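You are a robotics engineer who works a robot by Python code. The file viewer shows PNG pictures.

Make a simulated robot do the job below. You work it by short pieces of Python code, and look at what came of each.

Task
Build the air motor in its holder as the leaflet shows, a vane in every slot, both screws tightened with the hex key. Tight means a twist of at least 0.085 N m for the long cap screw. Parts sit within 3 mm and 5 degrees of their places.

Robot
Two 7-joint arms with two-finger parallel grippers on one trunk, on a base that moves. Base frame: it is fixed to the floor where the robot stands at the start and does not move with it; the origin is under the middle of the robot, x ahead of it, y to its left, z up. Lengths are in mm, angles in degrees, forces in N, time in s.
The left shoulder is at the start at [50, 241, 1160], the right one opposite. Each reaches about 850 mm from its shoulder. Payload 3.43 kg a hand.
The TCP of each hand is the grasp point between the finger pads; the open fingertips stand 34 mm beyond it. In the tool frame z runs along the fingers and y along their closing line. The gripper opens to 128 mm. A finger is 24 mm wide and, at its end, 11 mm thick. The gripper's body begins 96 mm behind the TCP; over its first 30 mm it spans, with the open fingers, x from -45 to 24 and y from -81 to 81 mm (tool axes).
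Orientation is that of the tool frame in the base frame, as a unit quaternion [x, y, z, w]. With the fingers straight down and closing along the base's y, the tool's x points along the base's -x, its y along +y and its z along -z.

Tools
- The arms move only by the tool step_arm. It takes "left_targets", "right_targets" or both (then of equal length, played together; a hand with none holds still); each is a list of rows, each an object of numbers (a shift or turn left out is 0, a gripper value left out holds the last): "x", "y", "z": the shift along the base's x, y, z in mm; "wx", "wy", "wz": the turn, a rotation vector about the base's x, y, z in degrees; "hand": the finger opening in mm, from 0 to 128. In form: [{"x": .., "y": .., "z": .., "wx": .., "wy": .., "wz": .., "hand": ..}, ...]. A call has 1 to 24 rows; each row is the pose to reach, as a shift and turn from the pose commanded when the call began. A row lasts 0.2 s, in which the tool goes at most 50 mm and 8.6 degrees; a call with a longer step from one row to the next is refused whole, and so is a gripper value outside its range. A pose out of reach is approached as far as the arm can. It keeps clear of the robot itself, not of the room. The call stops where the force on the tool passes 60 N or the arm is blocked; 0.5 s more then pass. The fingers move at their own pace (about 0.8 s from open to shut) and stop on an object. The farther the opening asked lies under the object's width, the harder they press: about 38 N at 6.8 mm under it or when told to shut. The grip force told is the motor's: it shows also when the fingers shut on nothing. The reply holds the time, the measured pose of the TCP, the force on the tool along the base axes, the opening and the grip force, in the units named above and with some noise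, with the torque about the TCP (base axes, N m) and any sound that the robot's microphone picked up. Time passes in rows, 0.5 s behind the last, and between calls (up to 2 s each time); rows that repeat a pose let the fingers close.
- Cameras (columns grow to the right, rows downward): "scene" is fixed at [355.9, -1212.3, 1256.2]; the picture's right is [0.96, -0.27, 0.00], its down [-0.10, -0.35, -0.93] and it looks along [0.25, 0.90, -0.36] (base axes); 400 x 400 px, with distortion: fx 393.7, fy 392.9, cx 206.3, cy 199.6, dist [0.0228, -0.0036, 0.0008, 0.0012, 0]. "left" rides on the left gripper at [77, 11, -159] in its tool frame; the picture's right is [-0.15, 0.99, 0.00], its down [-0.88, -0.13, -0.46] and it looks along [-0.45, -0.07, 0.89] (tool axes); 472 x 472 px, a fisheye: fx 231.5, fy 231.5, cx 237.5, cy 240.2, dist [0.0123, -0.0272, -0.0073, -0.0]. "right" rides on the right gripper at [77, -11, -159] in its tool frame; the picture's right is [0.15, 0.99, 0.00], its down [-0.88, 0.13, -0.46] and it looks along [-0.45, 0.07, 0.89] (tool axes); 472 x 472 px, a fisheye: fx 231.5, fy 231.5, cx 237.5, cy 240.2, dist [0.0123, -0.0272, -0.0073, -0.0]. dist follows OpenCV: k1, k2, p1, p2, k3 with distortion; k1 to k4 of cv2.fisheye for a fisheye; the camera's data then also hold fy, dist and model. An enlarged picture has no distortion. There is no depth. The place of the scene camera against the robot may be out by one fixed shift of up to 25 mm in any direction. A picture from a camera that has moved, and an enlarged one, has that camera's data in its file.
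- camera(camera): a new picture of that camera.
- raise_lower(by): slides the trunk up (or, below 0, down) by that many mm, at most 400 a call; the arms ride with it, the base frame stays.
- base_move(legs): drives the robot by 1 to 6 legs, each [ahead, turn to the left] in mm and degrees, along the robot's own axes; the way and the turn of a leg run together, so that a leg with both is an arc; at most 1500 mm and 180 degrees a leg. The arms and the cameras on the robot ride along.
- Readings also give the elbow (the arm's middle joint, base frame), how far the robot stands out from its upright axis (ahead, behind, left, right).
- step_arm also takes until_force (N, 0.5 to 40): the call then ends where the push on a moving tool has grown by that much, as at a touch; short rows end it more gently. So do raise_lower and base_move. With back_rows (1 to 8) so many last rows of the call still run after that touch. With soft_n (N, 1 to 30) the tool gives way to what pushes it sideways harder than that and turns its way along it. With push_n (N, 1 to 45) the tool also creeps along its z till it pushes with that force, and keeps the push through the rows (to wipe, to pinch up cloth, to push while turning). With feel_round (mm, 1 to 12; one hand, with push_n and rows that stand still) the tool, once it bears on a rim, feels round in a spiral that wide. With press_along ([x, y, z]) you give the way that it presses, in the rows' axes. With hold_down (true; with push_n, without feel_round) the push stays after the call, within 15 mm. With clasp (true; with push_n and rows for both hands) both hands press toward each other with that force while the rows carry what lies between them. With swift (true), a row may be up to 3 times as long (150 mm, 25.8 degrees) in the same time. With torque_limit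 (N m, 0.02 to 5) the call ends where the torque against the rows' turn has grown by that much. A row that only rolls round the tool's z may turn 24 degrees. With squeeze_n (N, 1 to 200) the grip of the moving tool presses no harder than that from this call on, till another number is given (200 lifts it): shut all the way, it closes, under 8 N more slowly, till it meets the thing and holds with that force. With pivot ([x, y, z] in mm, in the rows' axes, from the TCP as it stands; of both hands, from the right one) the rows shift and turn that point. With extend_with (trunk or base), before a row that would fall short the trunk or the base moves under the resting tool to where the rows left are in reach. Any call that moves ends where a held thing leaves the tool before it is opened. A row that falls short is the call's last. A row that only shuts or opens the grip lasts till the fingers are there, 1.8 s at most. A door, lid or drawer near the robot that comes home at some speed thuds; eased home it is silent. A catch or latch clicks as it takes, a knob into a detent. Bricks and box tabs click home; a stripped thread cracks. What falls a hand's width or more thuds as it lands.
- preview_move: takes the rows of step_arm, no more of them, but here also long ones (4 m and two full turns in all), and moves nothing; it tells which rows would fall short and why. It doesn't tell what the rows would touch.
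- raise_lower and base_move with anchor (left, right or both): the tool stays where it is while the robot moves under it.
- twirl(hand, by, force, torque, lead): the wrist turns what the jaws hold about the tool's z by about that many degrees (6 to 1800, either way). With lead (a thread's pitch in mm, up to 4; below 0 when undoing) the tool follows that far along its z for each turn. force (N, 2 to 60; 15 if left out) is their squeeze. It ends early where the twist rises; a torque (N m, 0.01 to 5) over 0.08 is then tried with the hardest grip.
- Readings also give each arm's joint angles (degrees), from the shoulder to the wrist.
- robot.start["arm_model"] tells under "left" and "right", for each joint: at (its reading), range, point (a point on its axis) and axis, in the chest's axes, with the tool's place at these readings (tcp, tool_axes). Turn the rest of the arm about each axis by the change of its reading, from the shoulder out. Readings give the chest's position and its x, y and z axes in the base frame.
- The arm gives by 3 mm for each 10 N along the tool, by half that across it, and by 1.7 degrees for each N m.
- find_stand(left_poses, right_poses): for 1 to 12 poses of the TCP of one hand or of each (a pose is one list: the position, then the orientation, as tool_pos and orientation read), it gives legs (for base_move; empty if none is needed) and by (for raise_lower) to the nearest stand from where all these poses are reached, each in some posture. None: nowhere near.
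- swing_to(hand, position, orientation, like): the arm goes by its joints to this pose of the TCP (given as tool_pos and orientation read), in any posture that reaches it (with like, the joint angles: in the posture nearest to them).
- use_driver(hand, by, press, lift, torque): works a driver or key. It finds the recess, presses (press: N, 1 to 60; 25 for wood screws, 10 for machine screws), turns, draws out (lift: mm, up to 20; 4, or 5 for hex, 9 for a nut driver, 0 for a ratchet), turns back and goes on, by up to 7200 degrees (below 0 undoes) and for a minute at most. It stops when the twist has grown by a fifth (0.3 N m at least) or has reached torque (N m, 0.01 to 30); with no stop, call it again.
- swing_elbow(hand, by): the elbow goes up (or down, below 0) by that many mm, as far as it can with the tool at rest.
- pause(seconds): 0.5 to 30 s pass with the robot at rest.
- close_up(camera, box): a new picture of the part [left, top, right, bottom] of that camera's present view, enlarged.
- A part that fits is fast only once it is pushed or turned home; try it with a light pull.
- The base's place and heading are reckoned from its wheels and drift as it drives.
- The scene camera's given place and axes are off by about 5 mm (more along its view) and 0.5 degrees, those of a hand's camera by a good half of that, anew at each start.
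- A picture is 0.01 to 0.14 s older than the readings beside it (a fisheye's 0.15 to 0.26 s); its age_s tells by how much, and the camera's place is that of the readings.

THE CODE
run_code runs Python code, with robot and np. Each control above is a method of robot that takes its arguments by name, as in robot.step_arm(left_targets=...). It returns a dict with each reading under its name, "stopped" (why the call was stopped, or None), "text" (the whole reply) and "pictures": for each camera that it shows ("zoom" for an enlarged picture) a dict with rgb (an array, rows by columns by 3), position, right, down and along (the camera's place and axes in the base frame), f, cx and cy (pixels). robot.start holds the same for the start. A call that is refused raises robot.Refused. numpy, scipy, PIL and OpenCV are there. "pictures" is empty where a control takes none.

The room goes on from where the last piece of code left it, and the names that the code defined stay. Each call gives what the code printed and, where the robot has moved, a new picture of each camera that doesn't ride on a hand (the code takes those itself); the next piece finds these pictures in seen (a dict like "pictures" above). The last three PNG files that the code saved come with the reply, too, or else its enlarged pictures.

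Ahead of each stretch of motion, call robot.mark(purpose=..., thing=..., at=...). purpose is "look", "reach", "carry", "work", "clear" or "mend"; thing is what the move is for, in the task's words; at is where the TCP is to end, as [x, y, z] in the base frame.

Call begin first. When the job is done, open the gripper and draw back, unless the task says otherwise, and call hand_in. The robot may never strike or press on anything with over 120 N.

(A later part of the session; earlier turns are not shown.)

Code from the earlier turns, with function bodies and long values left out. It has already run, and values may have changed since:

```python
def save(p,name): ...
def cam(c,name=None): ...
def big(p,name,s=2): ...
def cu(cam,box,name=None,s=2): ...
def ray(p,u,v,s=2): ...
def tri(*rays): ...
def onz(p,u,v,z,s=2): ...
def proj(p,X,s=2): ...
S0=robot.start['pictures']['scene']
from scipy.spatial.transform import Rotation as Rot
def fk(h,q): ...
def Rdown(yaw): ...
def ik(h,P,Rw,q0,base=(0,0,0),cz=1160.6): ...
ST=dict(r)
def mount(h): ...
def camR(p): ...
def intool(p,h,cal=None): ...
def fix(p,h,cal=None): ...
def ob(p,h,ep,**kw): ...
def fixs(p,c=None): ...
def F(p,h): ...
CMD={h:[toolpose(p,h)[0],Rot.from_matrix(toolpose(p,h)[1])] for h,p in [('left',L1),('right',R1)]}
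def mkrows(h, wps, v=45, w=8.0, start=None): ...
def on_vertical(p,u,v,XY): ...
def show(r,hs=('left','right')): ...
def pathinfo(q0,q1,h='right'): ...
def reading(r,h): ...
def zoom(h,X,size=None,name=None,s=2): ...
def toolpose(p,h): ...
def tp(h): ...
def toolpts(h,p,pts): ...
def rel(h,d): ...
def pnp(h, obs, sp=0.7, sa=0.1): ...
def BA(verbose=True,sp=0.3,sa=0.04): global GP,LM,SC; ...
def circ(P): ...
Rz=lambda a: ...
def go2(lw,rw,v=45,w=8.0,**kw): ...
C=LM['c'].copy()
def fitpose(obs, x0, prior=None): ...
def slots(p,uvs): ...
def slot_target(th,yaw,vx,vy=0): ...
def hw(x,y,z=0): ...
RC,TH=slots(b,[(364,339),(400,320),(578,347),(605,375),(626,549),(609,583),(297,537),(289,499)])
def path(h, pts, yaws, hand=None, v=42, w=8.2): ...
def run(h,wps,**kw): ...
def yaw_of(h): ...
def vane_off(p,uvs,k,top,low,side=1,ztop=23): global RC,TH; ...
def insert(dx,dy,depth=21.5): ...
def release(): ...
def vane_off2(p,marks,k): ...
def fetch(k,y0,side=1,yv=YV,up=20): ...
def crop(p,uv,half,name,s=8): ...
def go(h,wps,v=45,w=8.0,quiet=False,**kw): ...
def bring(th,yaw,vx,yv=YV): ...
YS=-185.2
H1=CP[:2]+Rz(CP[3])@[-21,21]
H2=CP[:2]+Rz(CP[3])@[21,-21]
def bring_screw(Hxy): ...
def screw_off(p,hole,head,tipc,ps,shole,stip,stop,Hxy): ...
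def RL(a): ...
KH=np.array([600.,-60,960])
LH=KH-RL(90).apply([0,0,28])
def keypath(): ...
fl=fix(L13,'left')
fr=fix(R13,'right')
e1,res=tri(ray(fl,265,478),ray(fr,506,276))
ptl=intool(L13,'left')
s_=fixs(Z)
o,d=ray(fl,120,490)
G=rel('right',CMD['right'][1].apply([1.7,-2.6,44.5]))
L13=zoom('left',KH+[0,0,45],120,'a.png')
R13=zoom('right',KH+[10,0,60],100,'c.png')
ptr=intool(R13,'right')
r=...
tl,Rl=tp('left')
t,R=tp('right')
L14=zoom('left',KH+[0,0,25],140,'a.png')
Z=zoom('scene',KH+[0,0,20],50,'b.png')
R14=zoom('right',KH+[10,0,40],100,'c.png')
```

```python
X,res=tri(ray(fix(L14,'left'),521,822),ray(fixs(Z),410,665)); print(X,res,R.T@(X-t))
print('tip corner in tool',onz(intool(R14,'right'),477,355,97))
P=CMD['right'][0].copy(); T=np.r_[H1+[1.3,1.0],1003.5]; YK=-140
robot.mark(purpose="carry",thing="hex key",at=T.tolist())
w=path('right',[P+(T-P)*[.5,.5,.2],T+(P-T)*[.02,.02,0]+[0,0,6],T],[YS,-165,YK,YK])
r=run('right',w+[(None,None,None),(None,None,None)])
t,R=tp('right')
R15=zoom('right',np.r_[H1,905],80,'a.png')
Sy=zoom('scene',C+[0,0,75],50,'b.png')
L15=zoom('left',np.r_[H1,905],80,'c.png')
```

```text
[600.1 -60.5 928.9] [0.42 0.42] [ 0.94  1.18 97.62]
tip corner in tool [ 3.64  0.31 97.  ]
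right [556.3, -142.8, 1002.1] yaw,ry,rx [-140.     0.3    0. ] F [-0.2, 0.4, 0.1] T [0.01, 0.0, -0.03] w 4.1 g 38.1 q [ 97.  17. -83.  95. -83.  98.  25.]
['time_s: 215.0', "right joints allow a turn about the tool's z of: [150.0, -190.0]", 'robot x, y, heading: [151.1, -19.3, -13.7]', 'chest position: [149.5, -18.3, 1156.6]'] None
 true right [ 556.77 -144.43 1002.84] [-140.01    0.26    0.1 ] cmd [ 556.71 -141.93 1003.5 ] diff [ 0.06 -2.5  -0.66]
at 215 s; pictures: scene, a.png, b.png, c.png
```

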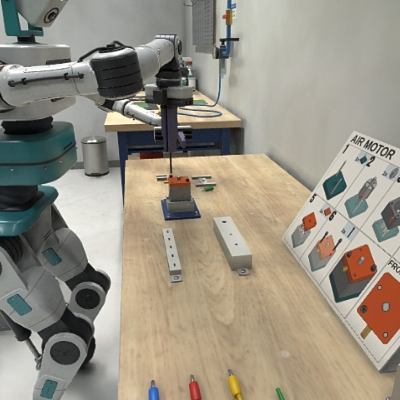

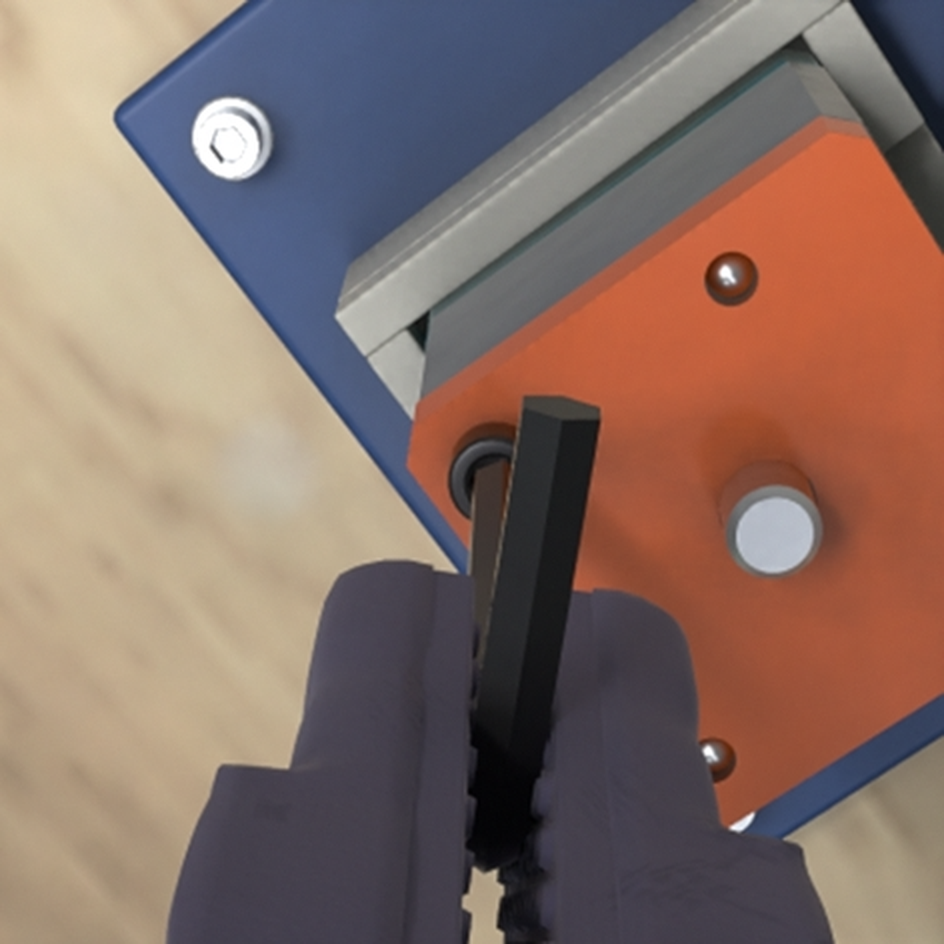

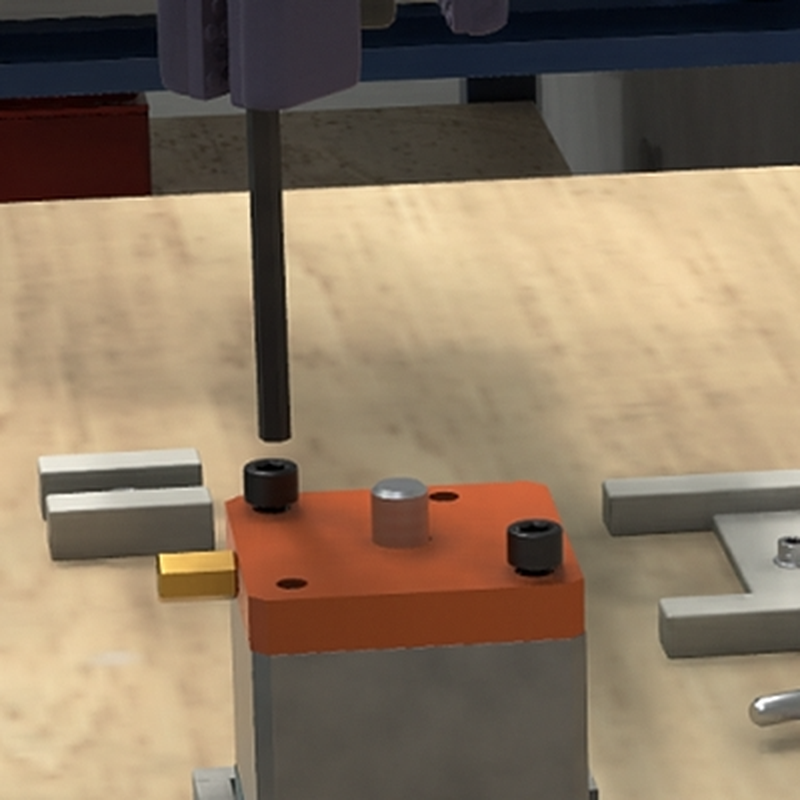

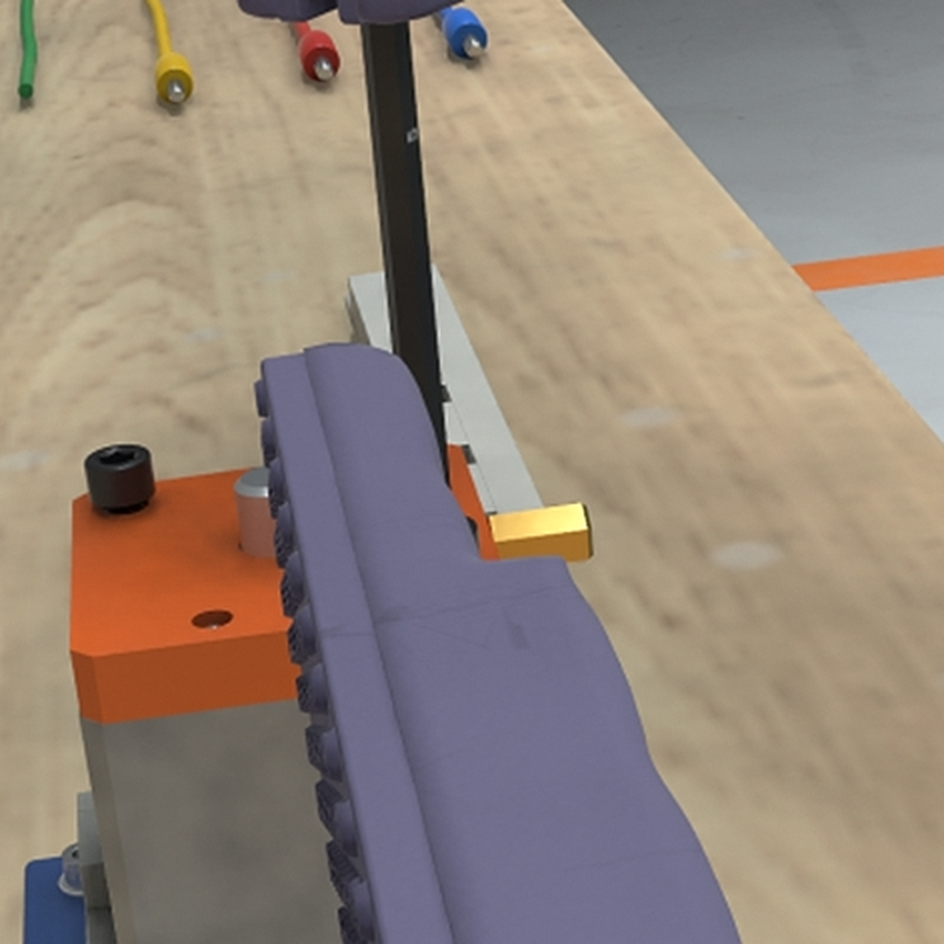

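```python
robot.mark(purpose="work",thing="screw",at=[H1[0],H1[1],992])
r=robot.use_driver(hand='right',by=1080,press=10,lift=5,torque=0.16); ST.update(r); show(r,('right',))
t,R=tp('right')
R15=zoom('right',np.r_[H1,905],80,'a.png')
Sy=zoom('scene',C+[0,0,75],50,'b.png')
```

```text
right [559.4, -143.9, 1002.2] yaw,ry,rx [106.1  -0.    1.6] F [-0.2, -0.2, -0.3] T [0.0, 0.02, -0.01] w 4.1 g 38.0 q [ 99.  18. -86.  96. -80.  94. 138.]
['time_s: 276.1', 'robot x, y, heading: [151.1, -19.3, -13.7]', 'chest position: [149.6, -18.2, 1157.1]', 'turned: 71.0'] None
 true right [ 558.76 -145.48 1002.92] [106.07  -0.08   1.71] cmd [ 556.71 -141.93 1003.5 ] diff [ 2.05 -3.55 -0.58]
at 276 s; pictures: scene, a.png, b.png
```

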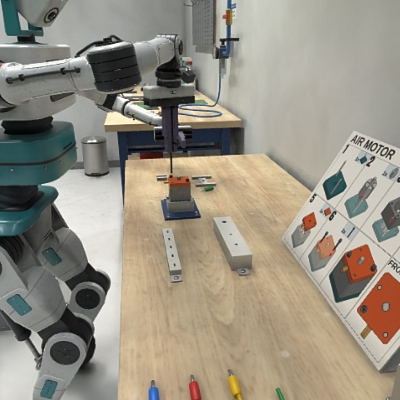

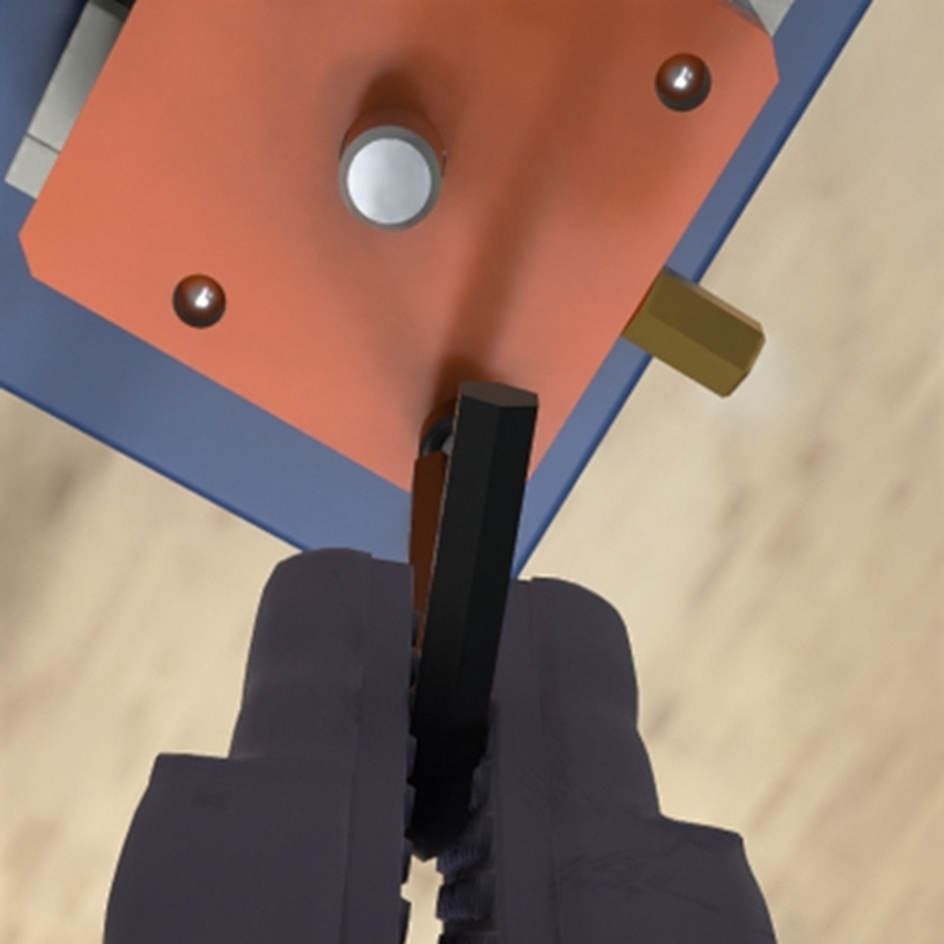

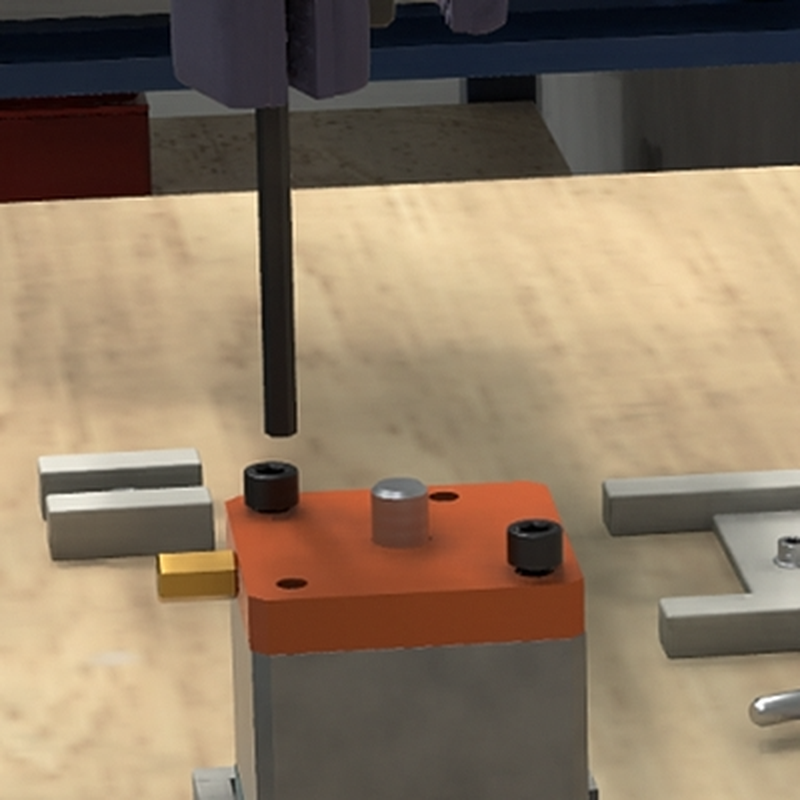

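```python
print(r['text'])
Sz=zoom('scene',np.r_[RC,895],50,None); bs=crop(Sz,proj(fixs(Sz),np.r_[H1,896]),36,'a.png',12)
bs2=crop(Sz,proj(fixs(Sz),np.r_[H2,896]),36,'b.png',12)
R16=zoom('right',np.r_[H2,899],60,'c.png')
```

```text
time_s: 276.1
left_tool_pos: [606.7, 9.3, 956.5]
left_orientation: [-0.477, 0.524, -0.475, -0.522]
left_ft_force: [-0.7, -0.2, -0.2]
left_ft_torque: [0.01, 0.0, 0.03]
left_grip_width: 23.7
left_grasp_force: 0.0
left_joint angles: [37.4, 63.7, -60.0, 99.7, -12.3, 49.9, -108.7]
left_elbow: [418.3, 443.2, 1041.3]
right_tool_pos: [559.4, -143.9, 1002.2]
right_orientation: [0.799, -0.601, -0.008, -0.011]
right_ft_force: [-0.2, -0.2, -0.3]
right_ft_torque: [0.0, 0.02, -0.01]
right_grip_width: 4.1
right_grasp_force: 38.0
right_joint angles: [98.8, 18.3, -86.0, 95.5, -80.4, 94.4, 138.2]
right_elbow: [410.8, -411.4, 1206.9]
trunk travel left (down, up): [-329.0, 72.0]
robot x, y, heading: [151.1, -19.3, -13.7]
stands out: [499.0, 280.0, 580.0, 375.0]
chest position: [149.6, -18.2, 1157.1]
chest axes: [[0.9713, -0.2379, 0.0], [0.2379, 0.9713, 0.0], [0.0, 0.0, 1.0]]
turned: 71.0
at 276 s; pictures: a.png, b.png, c.png
```

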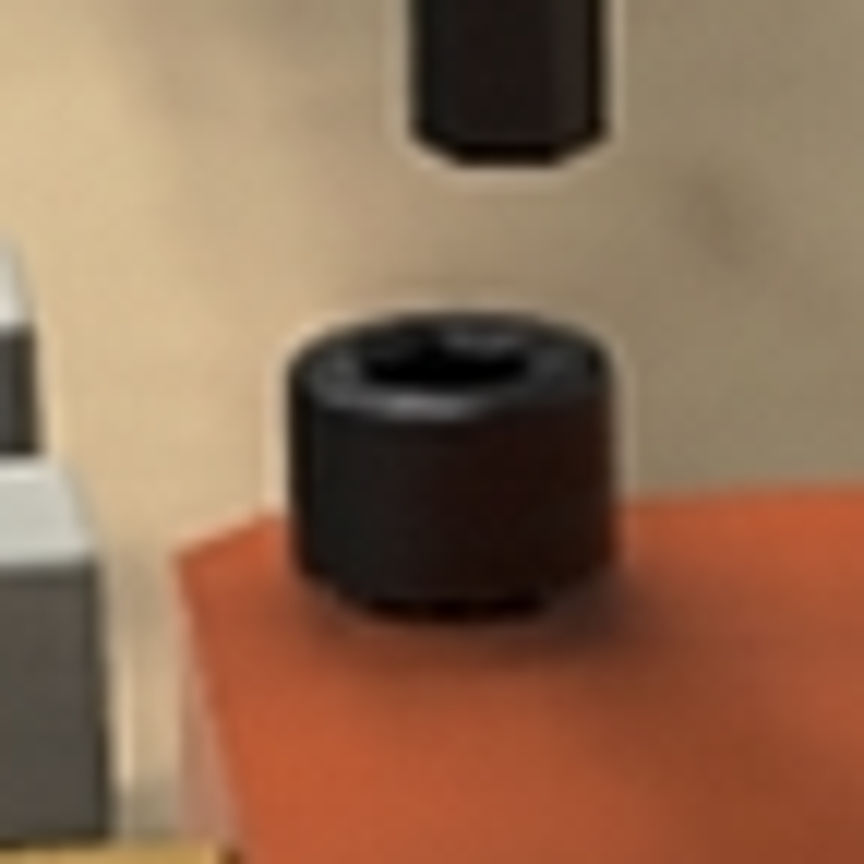

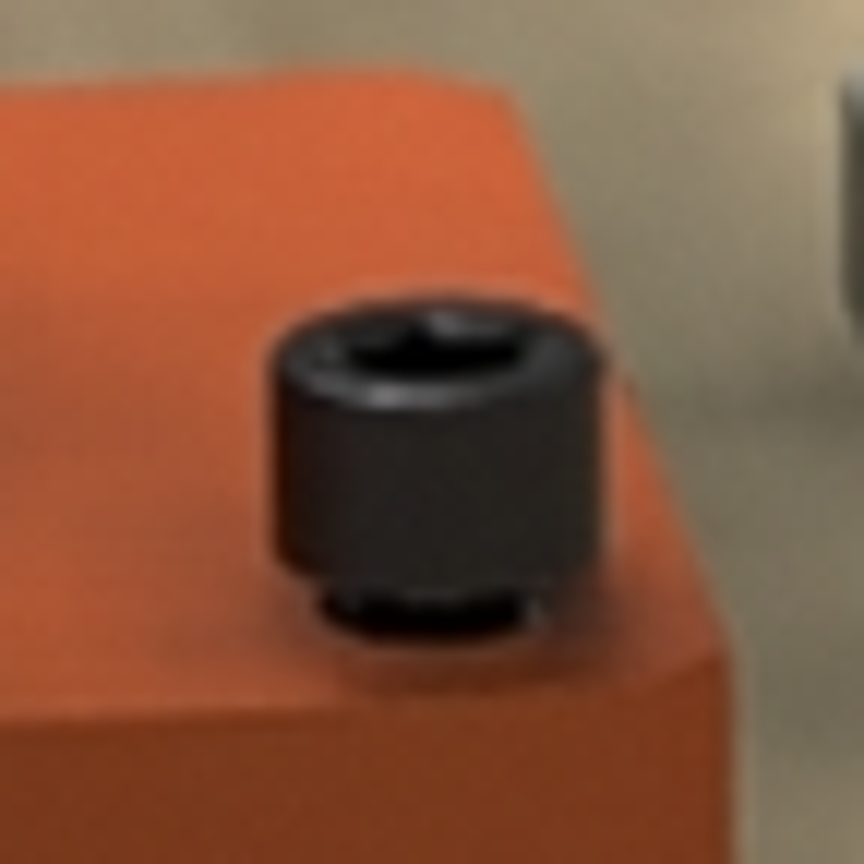

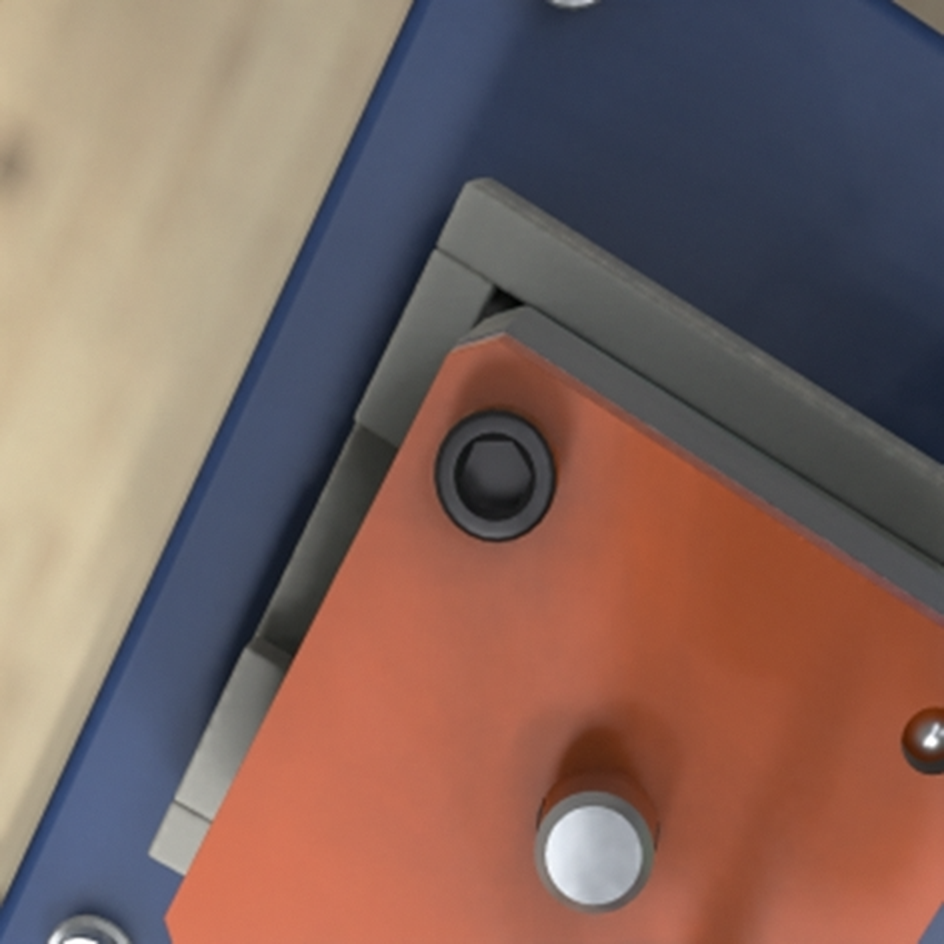

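```python
f=fix(R16,'right'); c=onz(f,495,476,899.3)
print('socket 2 corners',[np.degrees(np.arctan2(*(onz(f,*uv,899.3)-c)[1::-1])).round()%60 for uv in [(474,438),(516,438),(535,476),(455,476)]])
def tip_in_tool(p,uv): return onz(intool(p,'right'),*uv,96.8)-[1.44,-2.5,-0.5]
TIP=tip_in_tool(R15,(416,461)); print(TIP,'before',tip_in_tool(R14,(457,362)))
s_=fixs(Sy); print(on_vertical(s_,281,433,H1),on_vertical(s_,271,469,H1))
CMD['right']=[np.array(ST['right_tool_pos'])+[0.3,0.8,1.2],Rot.from_quat(ST['right_orientation'])]
print('tip now',CMD['right'][0]+CMD['right'][1].apply(TIP))
Y0=27.; T=np.r_[H1+[0.8,0.8],1001.5]-Rdown(Y0).apply(TIP*[1,1,0])
robot.mark(purpose="work",thing="screw",at=T.tolist())
r=go('right',[(T,Rdown(114),None)],quiet=True)
def roll(h,deg,step=22,**kw):
    n=int(np.ceil(abs(deg)/step)); z=CMD[h][1].apply([0,0,1])
    rows=[dict(zip(['wx','wy','wz'],map(float,z*deg*i/n))) for i in range(1,n+1)]
    rows+= [rows[-1]]*kw.pop('still',0)
    r=robot.step_arm(**{h+'_targets':rows},**kw); ST.update(r)
    CMD[h][1]=Rot.from_quat(r[h+'_orientation']) if r['stopped'] else Rot.from_rotvec(np.radians(z*deg))*CMD[h][1]
    show(r,(h,)); return r
r=roll('right',-(Y0+360-114),still=2)
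t,R=tp('right')
R17=zoom('right',np.r_[H1,905],80,'a.png')
Sy=zoom('scene',C+[0,0,75],50,'b.png')
```

```text
socket 2 corners [np.float64(24.0), np.float64(23.0), np.float64(24.0), np.float64(25.0)]
[ 0.64  0.4  97.3 ] before [ 0.99  0.43 97.3 ]
[ 558.02 -143.39  905.2 ] [ 556.04 -143.04  898.55]
tip now [ 559.54 -141.18  906.12]
right [555.9, -144.4, 1000.9] yaw,ry,rx [27.  -0.2 -0.1] F [-0.2, -0.5, -0.6] T [-0.01, -0.03, 0.01] w 4.1 g 37.8 q [  93.   17.  -80.   96.  -86.  101. -141.]
['time_s: 279.9', "right joints allow a turn about the tool's z of: [350.0, -30.0]", 'robot x, y, heading: [151.1, -19.3, -13.7]', 'chest position: [149.7, -17.2, 1159.0]'] None
 true right [ 555.33 -144.34 1000.52] [26.92 -0.43 -0.07] cmd [ 556.96 -142.2  1001.5 ] diff [-1.64 -2.14 -0.98]
at 280 s; pictures: scene, a.png, b.png
```

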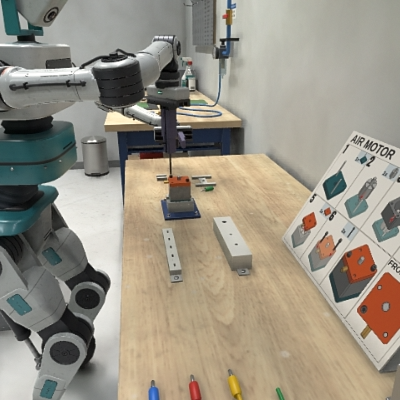

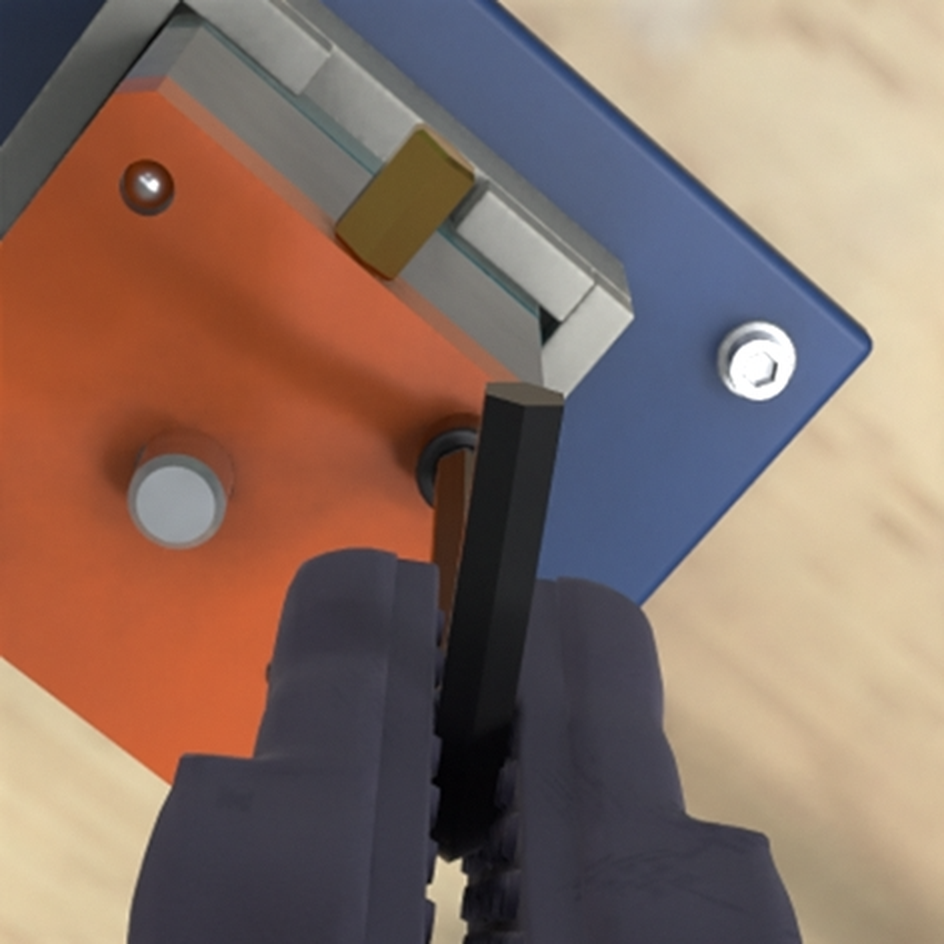

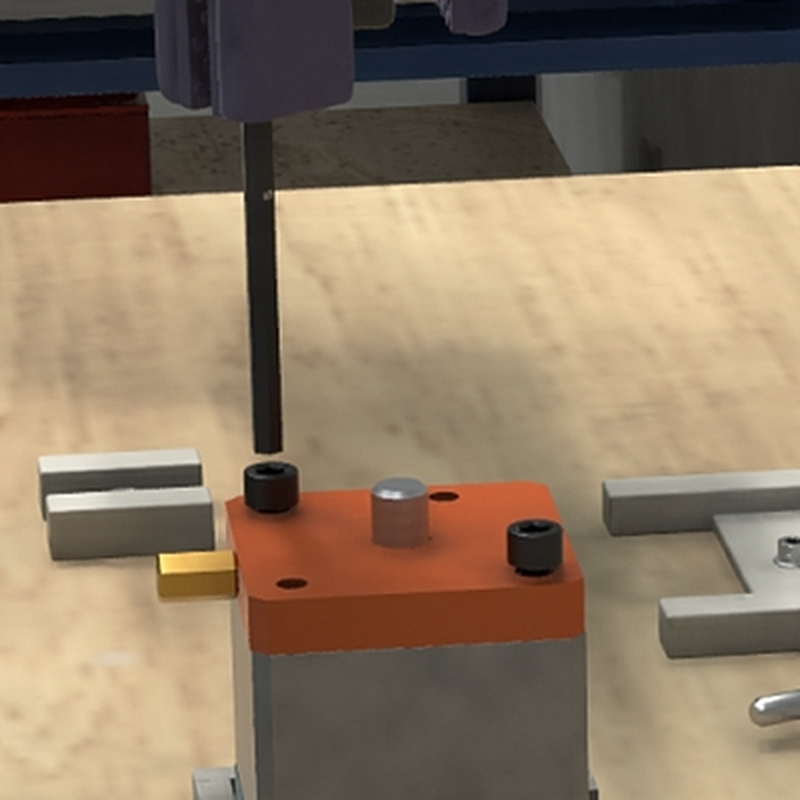

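```python
def crop2(p,uv,half,name,s=10,gam=0.55):
    q=dict(p); q['rgb']=(255*(np.asarray(p['rgb'])/255.)**gam); return crop(q,uv,half,name,s)
Z=zoom('right',np.r_[H1,900],60,None); bk=crop2(Z,proj(fix(Z,'right'),np.r_[H1,899]),45,'a.png')
bs=crop2(Sy,(270,470),30,'b.png',14)
```

```text
at 280 s; pictures: a.png, b.png
```

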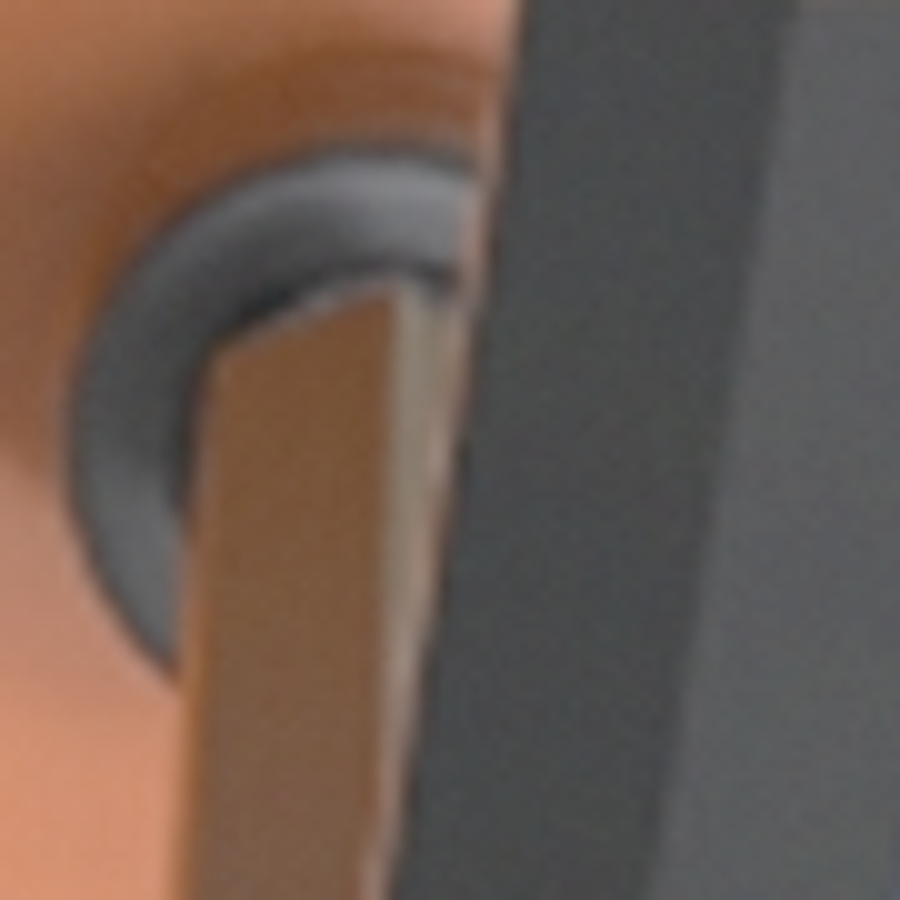

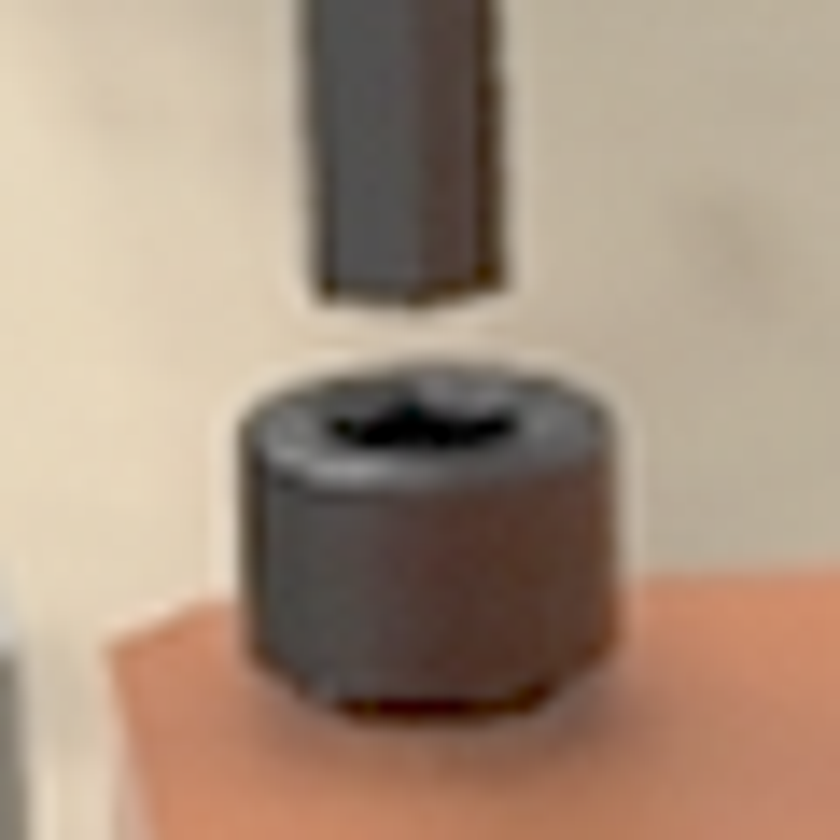

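```python
def key_off(Z,bk,rim,corner,gap):
    pt=intool(Z,'right'); c,rr=circ([onz(pt,*bk(*uv),97.3+gap+0.5) for uv in rim]); k=onz(pt,*bk(*corner),97.3)[:2]-[2.89,0]
    print('head',c,rr,'tip',k,'offset tool',c-k,'base',CMD['right'][1].apply(np.r_[c-k,0])); return CMD['right'][1].apply(np.r_[c-k,0]),k
d,k=key_off(Z,bk,[(378,140),(62,440),(180,695),(150,235)],(395,290),3.8)
print('scene offset along right',(428-412)/38.,'hand says',d@S0['right'])
P=rel('right',d*0.85)
r=go('right',[(P+[0,0,-1],None,None),(P+[0,0,-9.5],None,None,5)],until_force=6)
t,R=tp('right')
Z=zoom('right',np.r_[H1,900],60,None); bk=crop2(Z,proj(fix(Z,'right'),np.r_[H1,899]),45,'a.png')
Sy=zoom('scene',C+[0,0,75],50,None); bs=crop2(Sy,(270,470),30,'b.png',14); big(Sy,'c.png')
```

```text
head [-0.37  0.52] 4.9049854679031295 tip [0.52 0.21] offset tool [-0.89  0.31] base [0.65 0.68 0.  ]
scene offset along right 0.42105263157894735 hand says 0.43667867932785087
right [556.0, -141.4, 993.5] yaw,ry,rx [27.3 -0.2 -0.1] F [-0.1, -0.3, 2.9] T [-0.02, -0.02, 0.03] w 4.1 g 38.1 q [  93.   17.  -80.   96.  -87.  100. -141.]
['time_s: 281.3', "right joints allow a turn about the tool's z of: [310.0, -30.0]", 'robot x, y, heading: [151.1, -19.3, -13.7]', 'chest position: [149.5, -17.2, 1159.1]'] None
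 true right [ 557.11 -143.66  992.46] [27.24 -0.37 -0.07] cmd [ 557.51 -141.62  992.  ] diff [-0.4  -2.04  0.46]
at 281 s; pictures: scene, a.png, b.png, c.png
```

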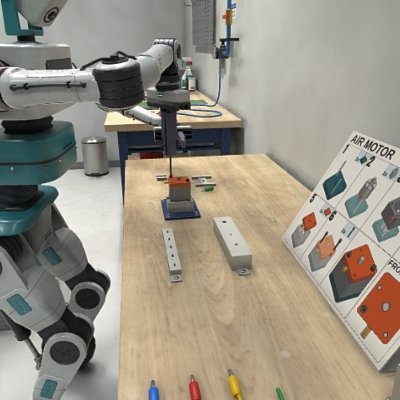

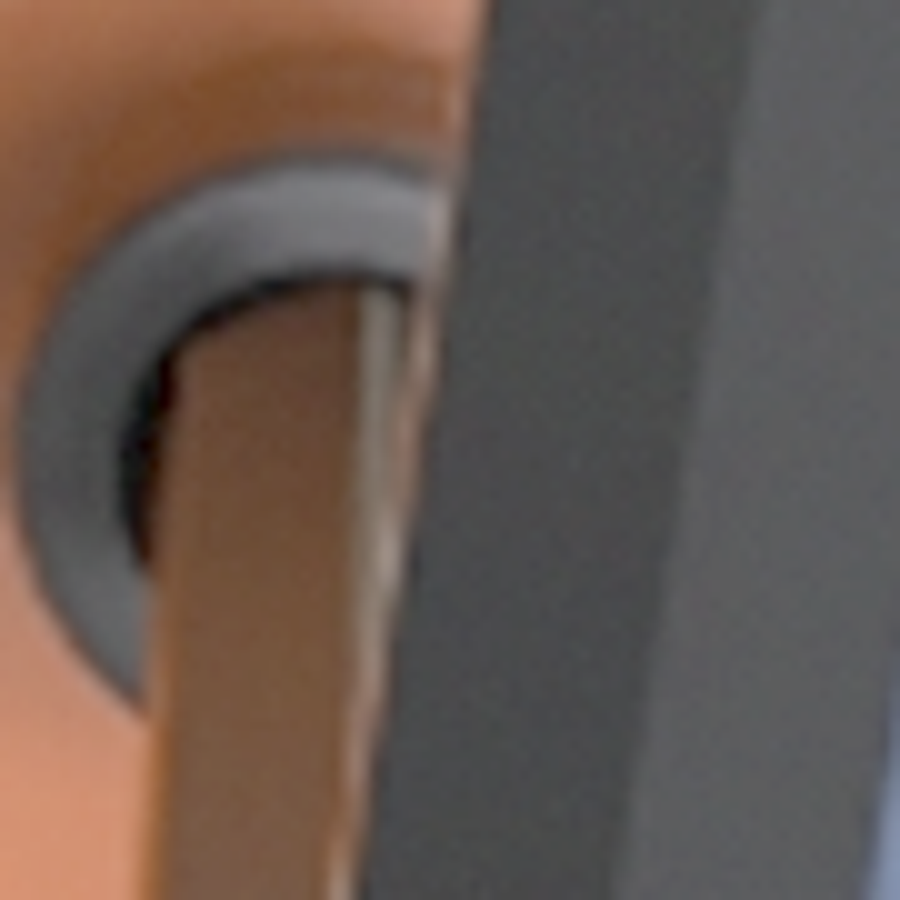

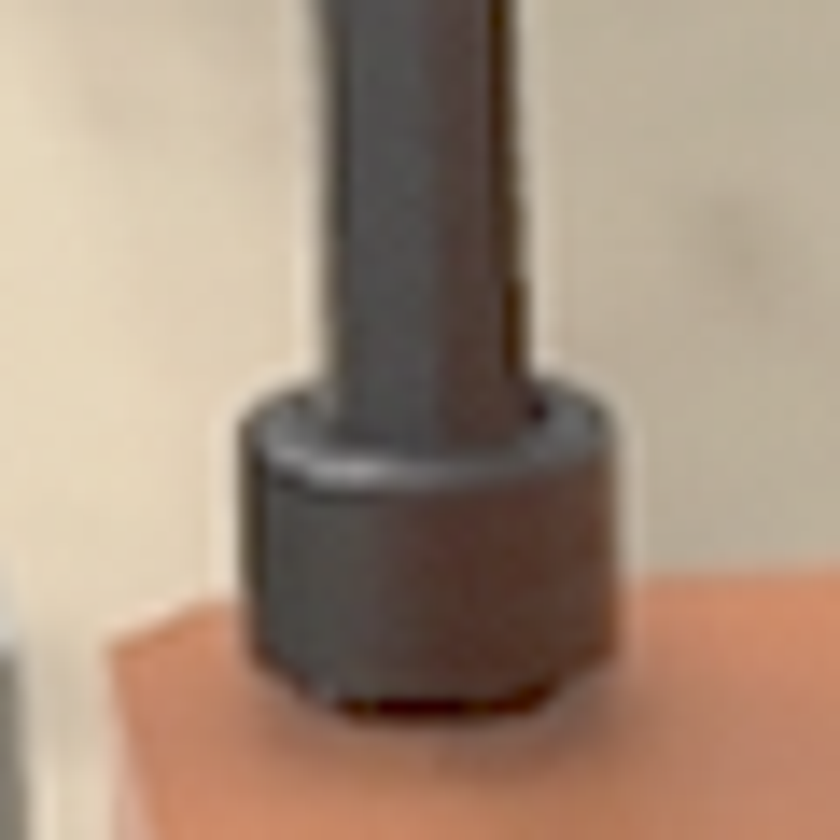

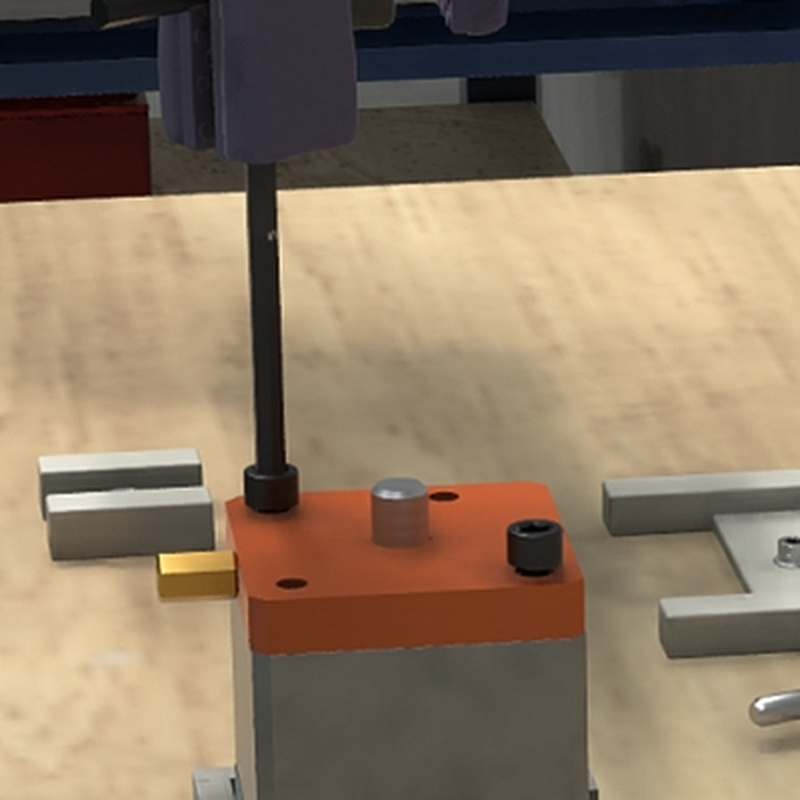

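```python
r=roll('right',300,step=12.5,torque_limit=0.1)
t,R=tp('right')
Sy2=zoom('scene',C+[0,0,75],50,None); bs=crop2(Sy2,(270,470),30,'b.png',14); big(Sy2,'c.png')
```

```text
right [555.5, -144.2, 991.2] yaw,ry,rx [86.8 -0.2  0.2] F [0.7, 0.3, 2.9] T [-0.02, 0.02, 0.0] w 4.1 g 37.6 q [103.  18. -93.  96. -78.  90. 158.]
['time_s: 286.5', "right joints allow a turn about the tool's z of: [50.0, -330.0]", 'robot x, y, heading: [151.1, -19.3, -13.7]', 'chest position: [149.6, -16.7, 1156.9]'] None
 true right [ 556.51 -144.85  991.94] [86.9  -0.27  0.27] cmd [ 557.51 -141.62  992.  ] diff [-1.   -3.23 -0.06]
at 286 s; pictures: scene, b.png, c.png
```

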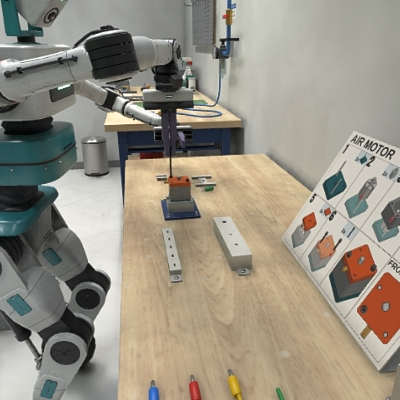

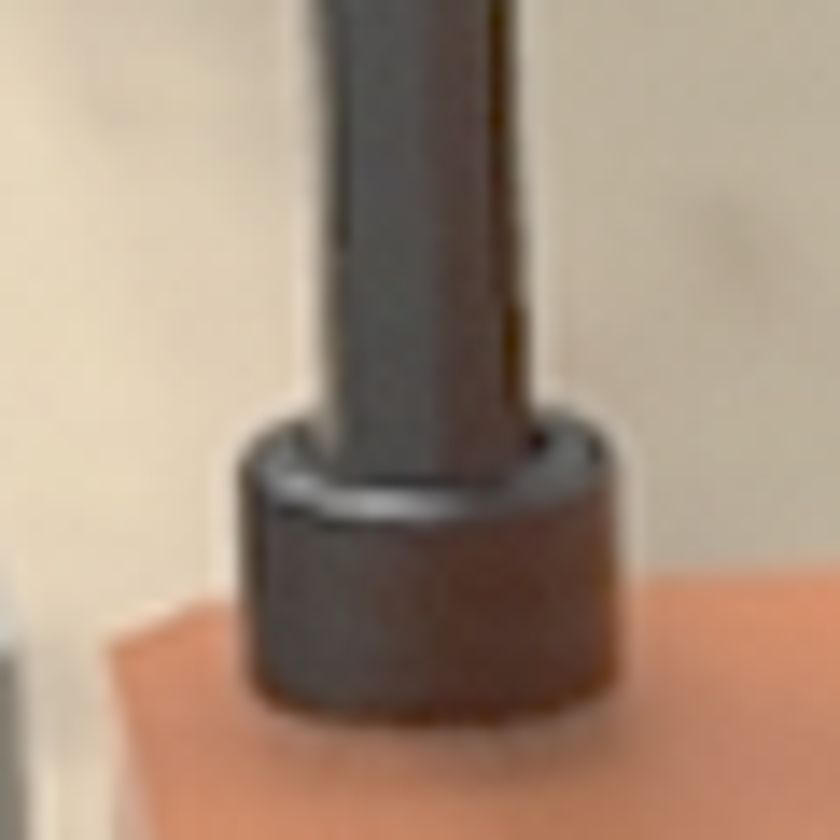

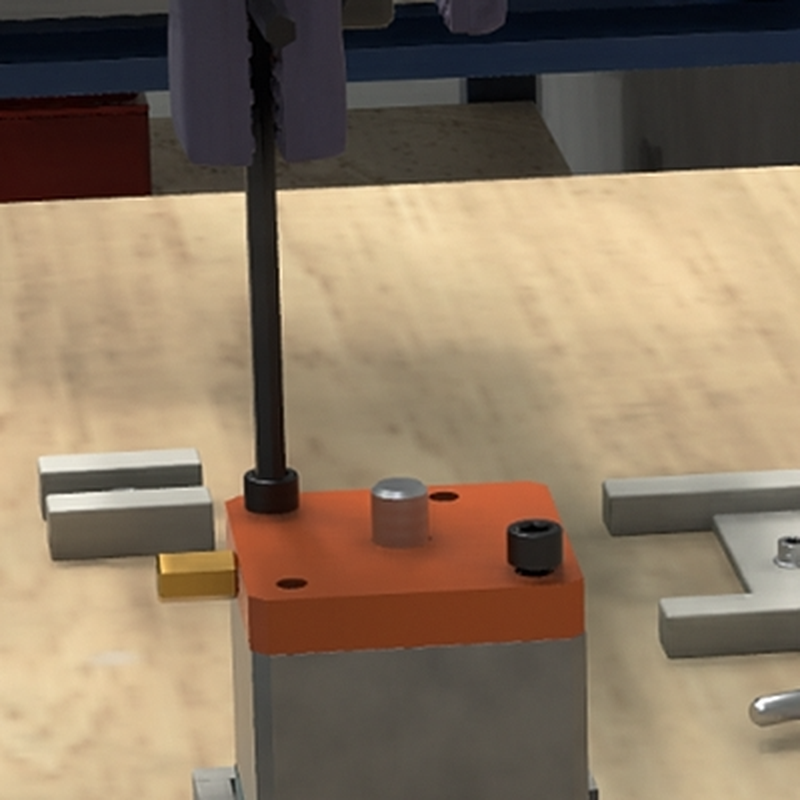

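```python
TIP=np.array([0.52,0.21,97.3])
PIN=CMD['right'][0]+Rdown(27).apply(TIP*[1,1,0])
def hover_pics(Hxy):
    global Z,bk,Sy,bs
    tp('right')
    Z=zoom('right',np.r_[Hxy,900],60,None); bk=crop2(Z,proj(intool(Z,'right'),[0,0,99]),45,'a.png')
    Sy=zoom('scene',C+[0,0,75],50,None); bs=crop2(Sy,proj(fixs(Sy),np.r_[Hxy,898.5]),30,'b.png',14)
T=PIN-Rdown(-29).apply(TIP*[1,1,0]); T[2]=999.5
r=go('right',[(rel('right',[0,0,6]),None,None),(T,None,None)],quiet=True)
r=roll('right',-244,still=2)
hover_pics(H1)
```

```text
right [555.6, -145.3, 998.5] yaw,ry,rx [-29.    0.   -0.1] F [0.1, -0.2, -1.0] T [0.02, 0.01, 0.0] w 4.1 g 38.2 q [ 94.  17. -81.  96. -85.  99. -85.]
['time_s: 290.0', "right joints allow a turn about the tool's z of: [260.0, -80.0]", 'robot x, y, heading: [151.1, -19.3, -13.7]', 'chest position: [150.4, -17.1, 1158.6]'] None
 true right [ 556.22 -143.98  997.84] [-29.12  -0.06  -0.14] cmd [ 557.31 -142.1   999.5 ] diff [-1.09 -1.88 -1.66]
at 290 s; pictures: scene, a.png, b.png
```

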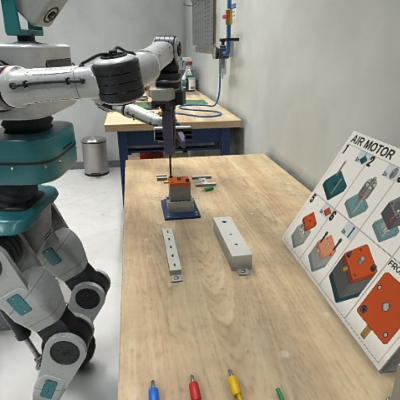

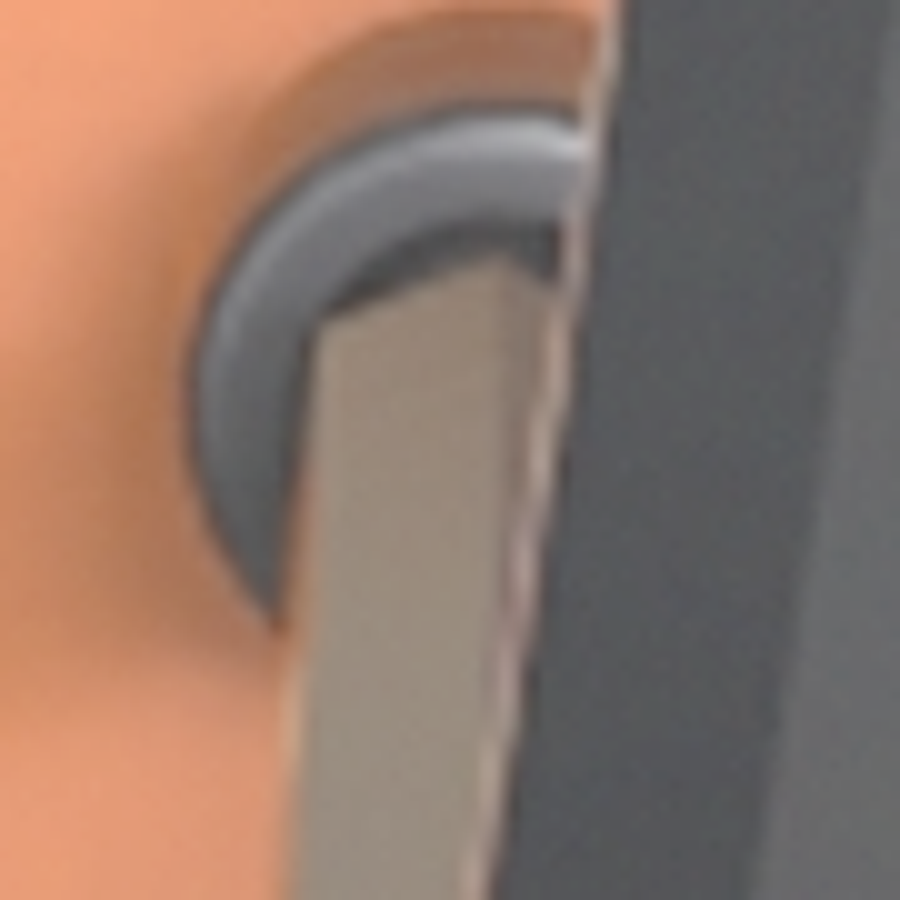

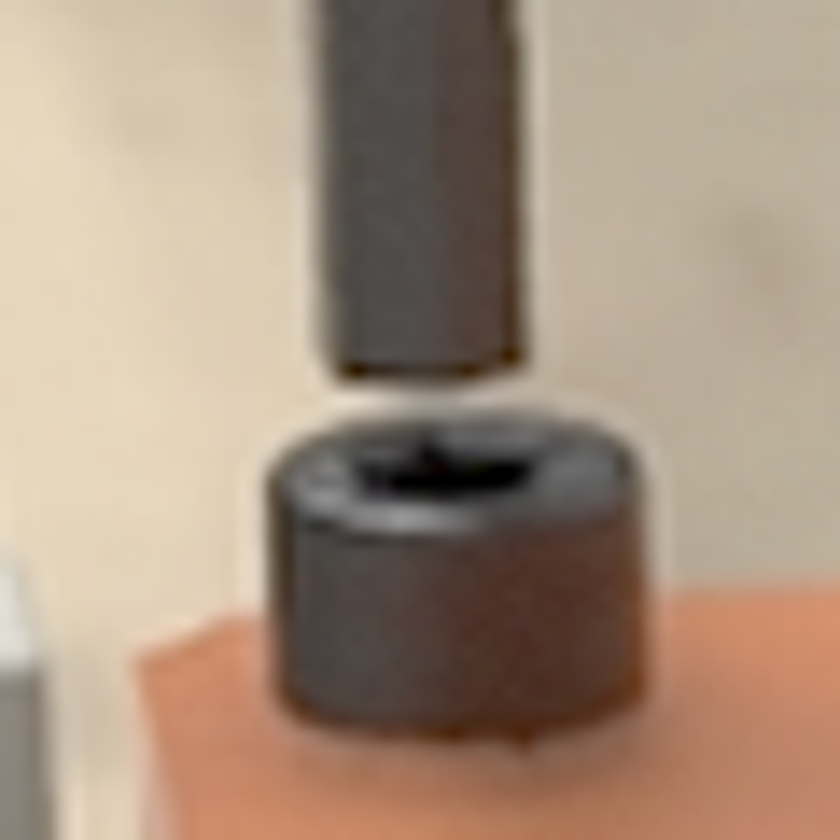

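```python
d,k=key_off(Z,bk,[(500,98),(183,400),(280,638),(275,187)],(503,257),3.0)
print('scene',(455-430)/38.,'hand says',d@S0['right'])
P=rel('right',d*0.85)
r=go('right',[(P+[0,0,-1],None,None),(P+[0,0,-8.5],None,None,4)],until_force=6)
hover_pics(H1)
```

```text
head [0.15 0.63] 4.919688476309802 tip [0.65 0.16] offset tool [-0.5   0.47] base [0.67 0.17 0.  ]
scene 0.6578947368421053 hand says 0.5982833463850976
right [557.7, -143.4, 991.3] yaw,ry,rx [-29.2   0.   -0.1] F [-0.5, -0.6, 4.5] T [-0.04, 0.04, -0.03] w 4.1 g 37.9 q [ 94.  17. -82.  96. -86.  99. -85.]
['time_s: 291.2', "right joints allow a turn about the tool's z of: [260.0, -80.0]", 'robot x, y, heading: [151.1, -19.3, -13.7]', 'chest position: [150.1, -17.1, 1158.6]'] None
 true right [ 556.12 -143.63  991.81] [-29.13  -0.09  -0.19] cmd [ 557.88 -141.96  991.  ] diff [-1.76 -1.67  0.81]
at 291 s; pictures: scene, a.png, b.png
```

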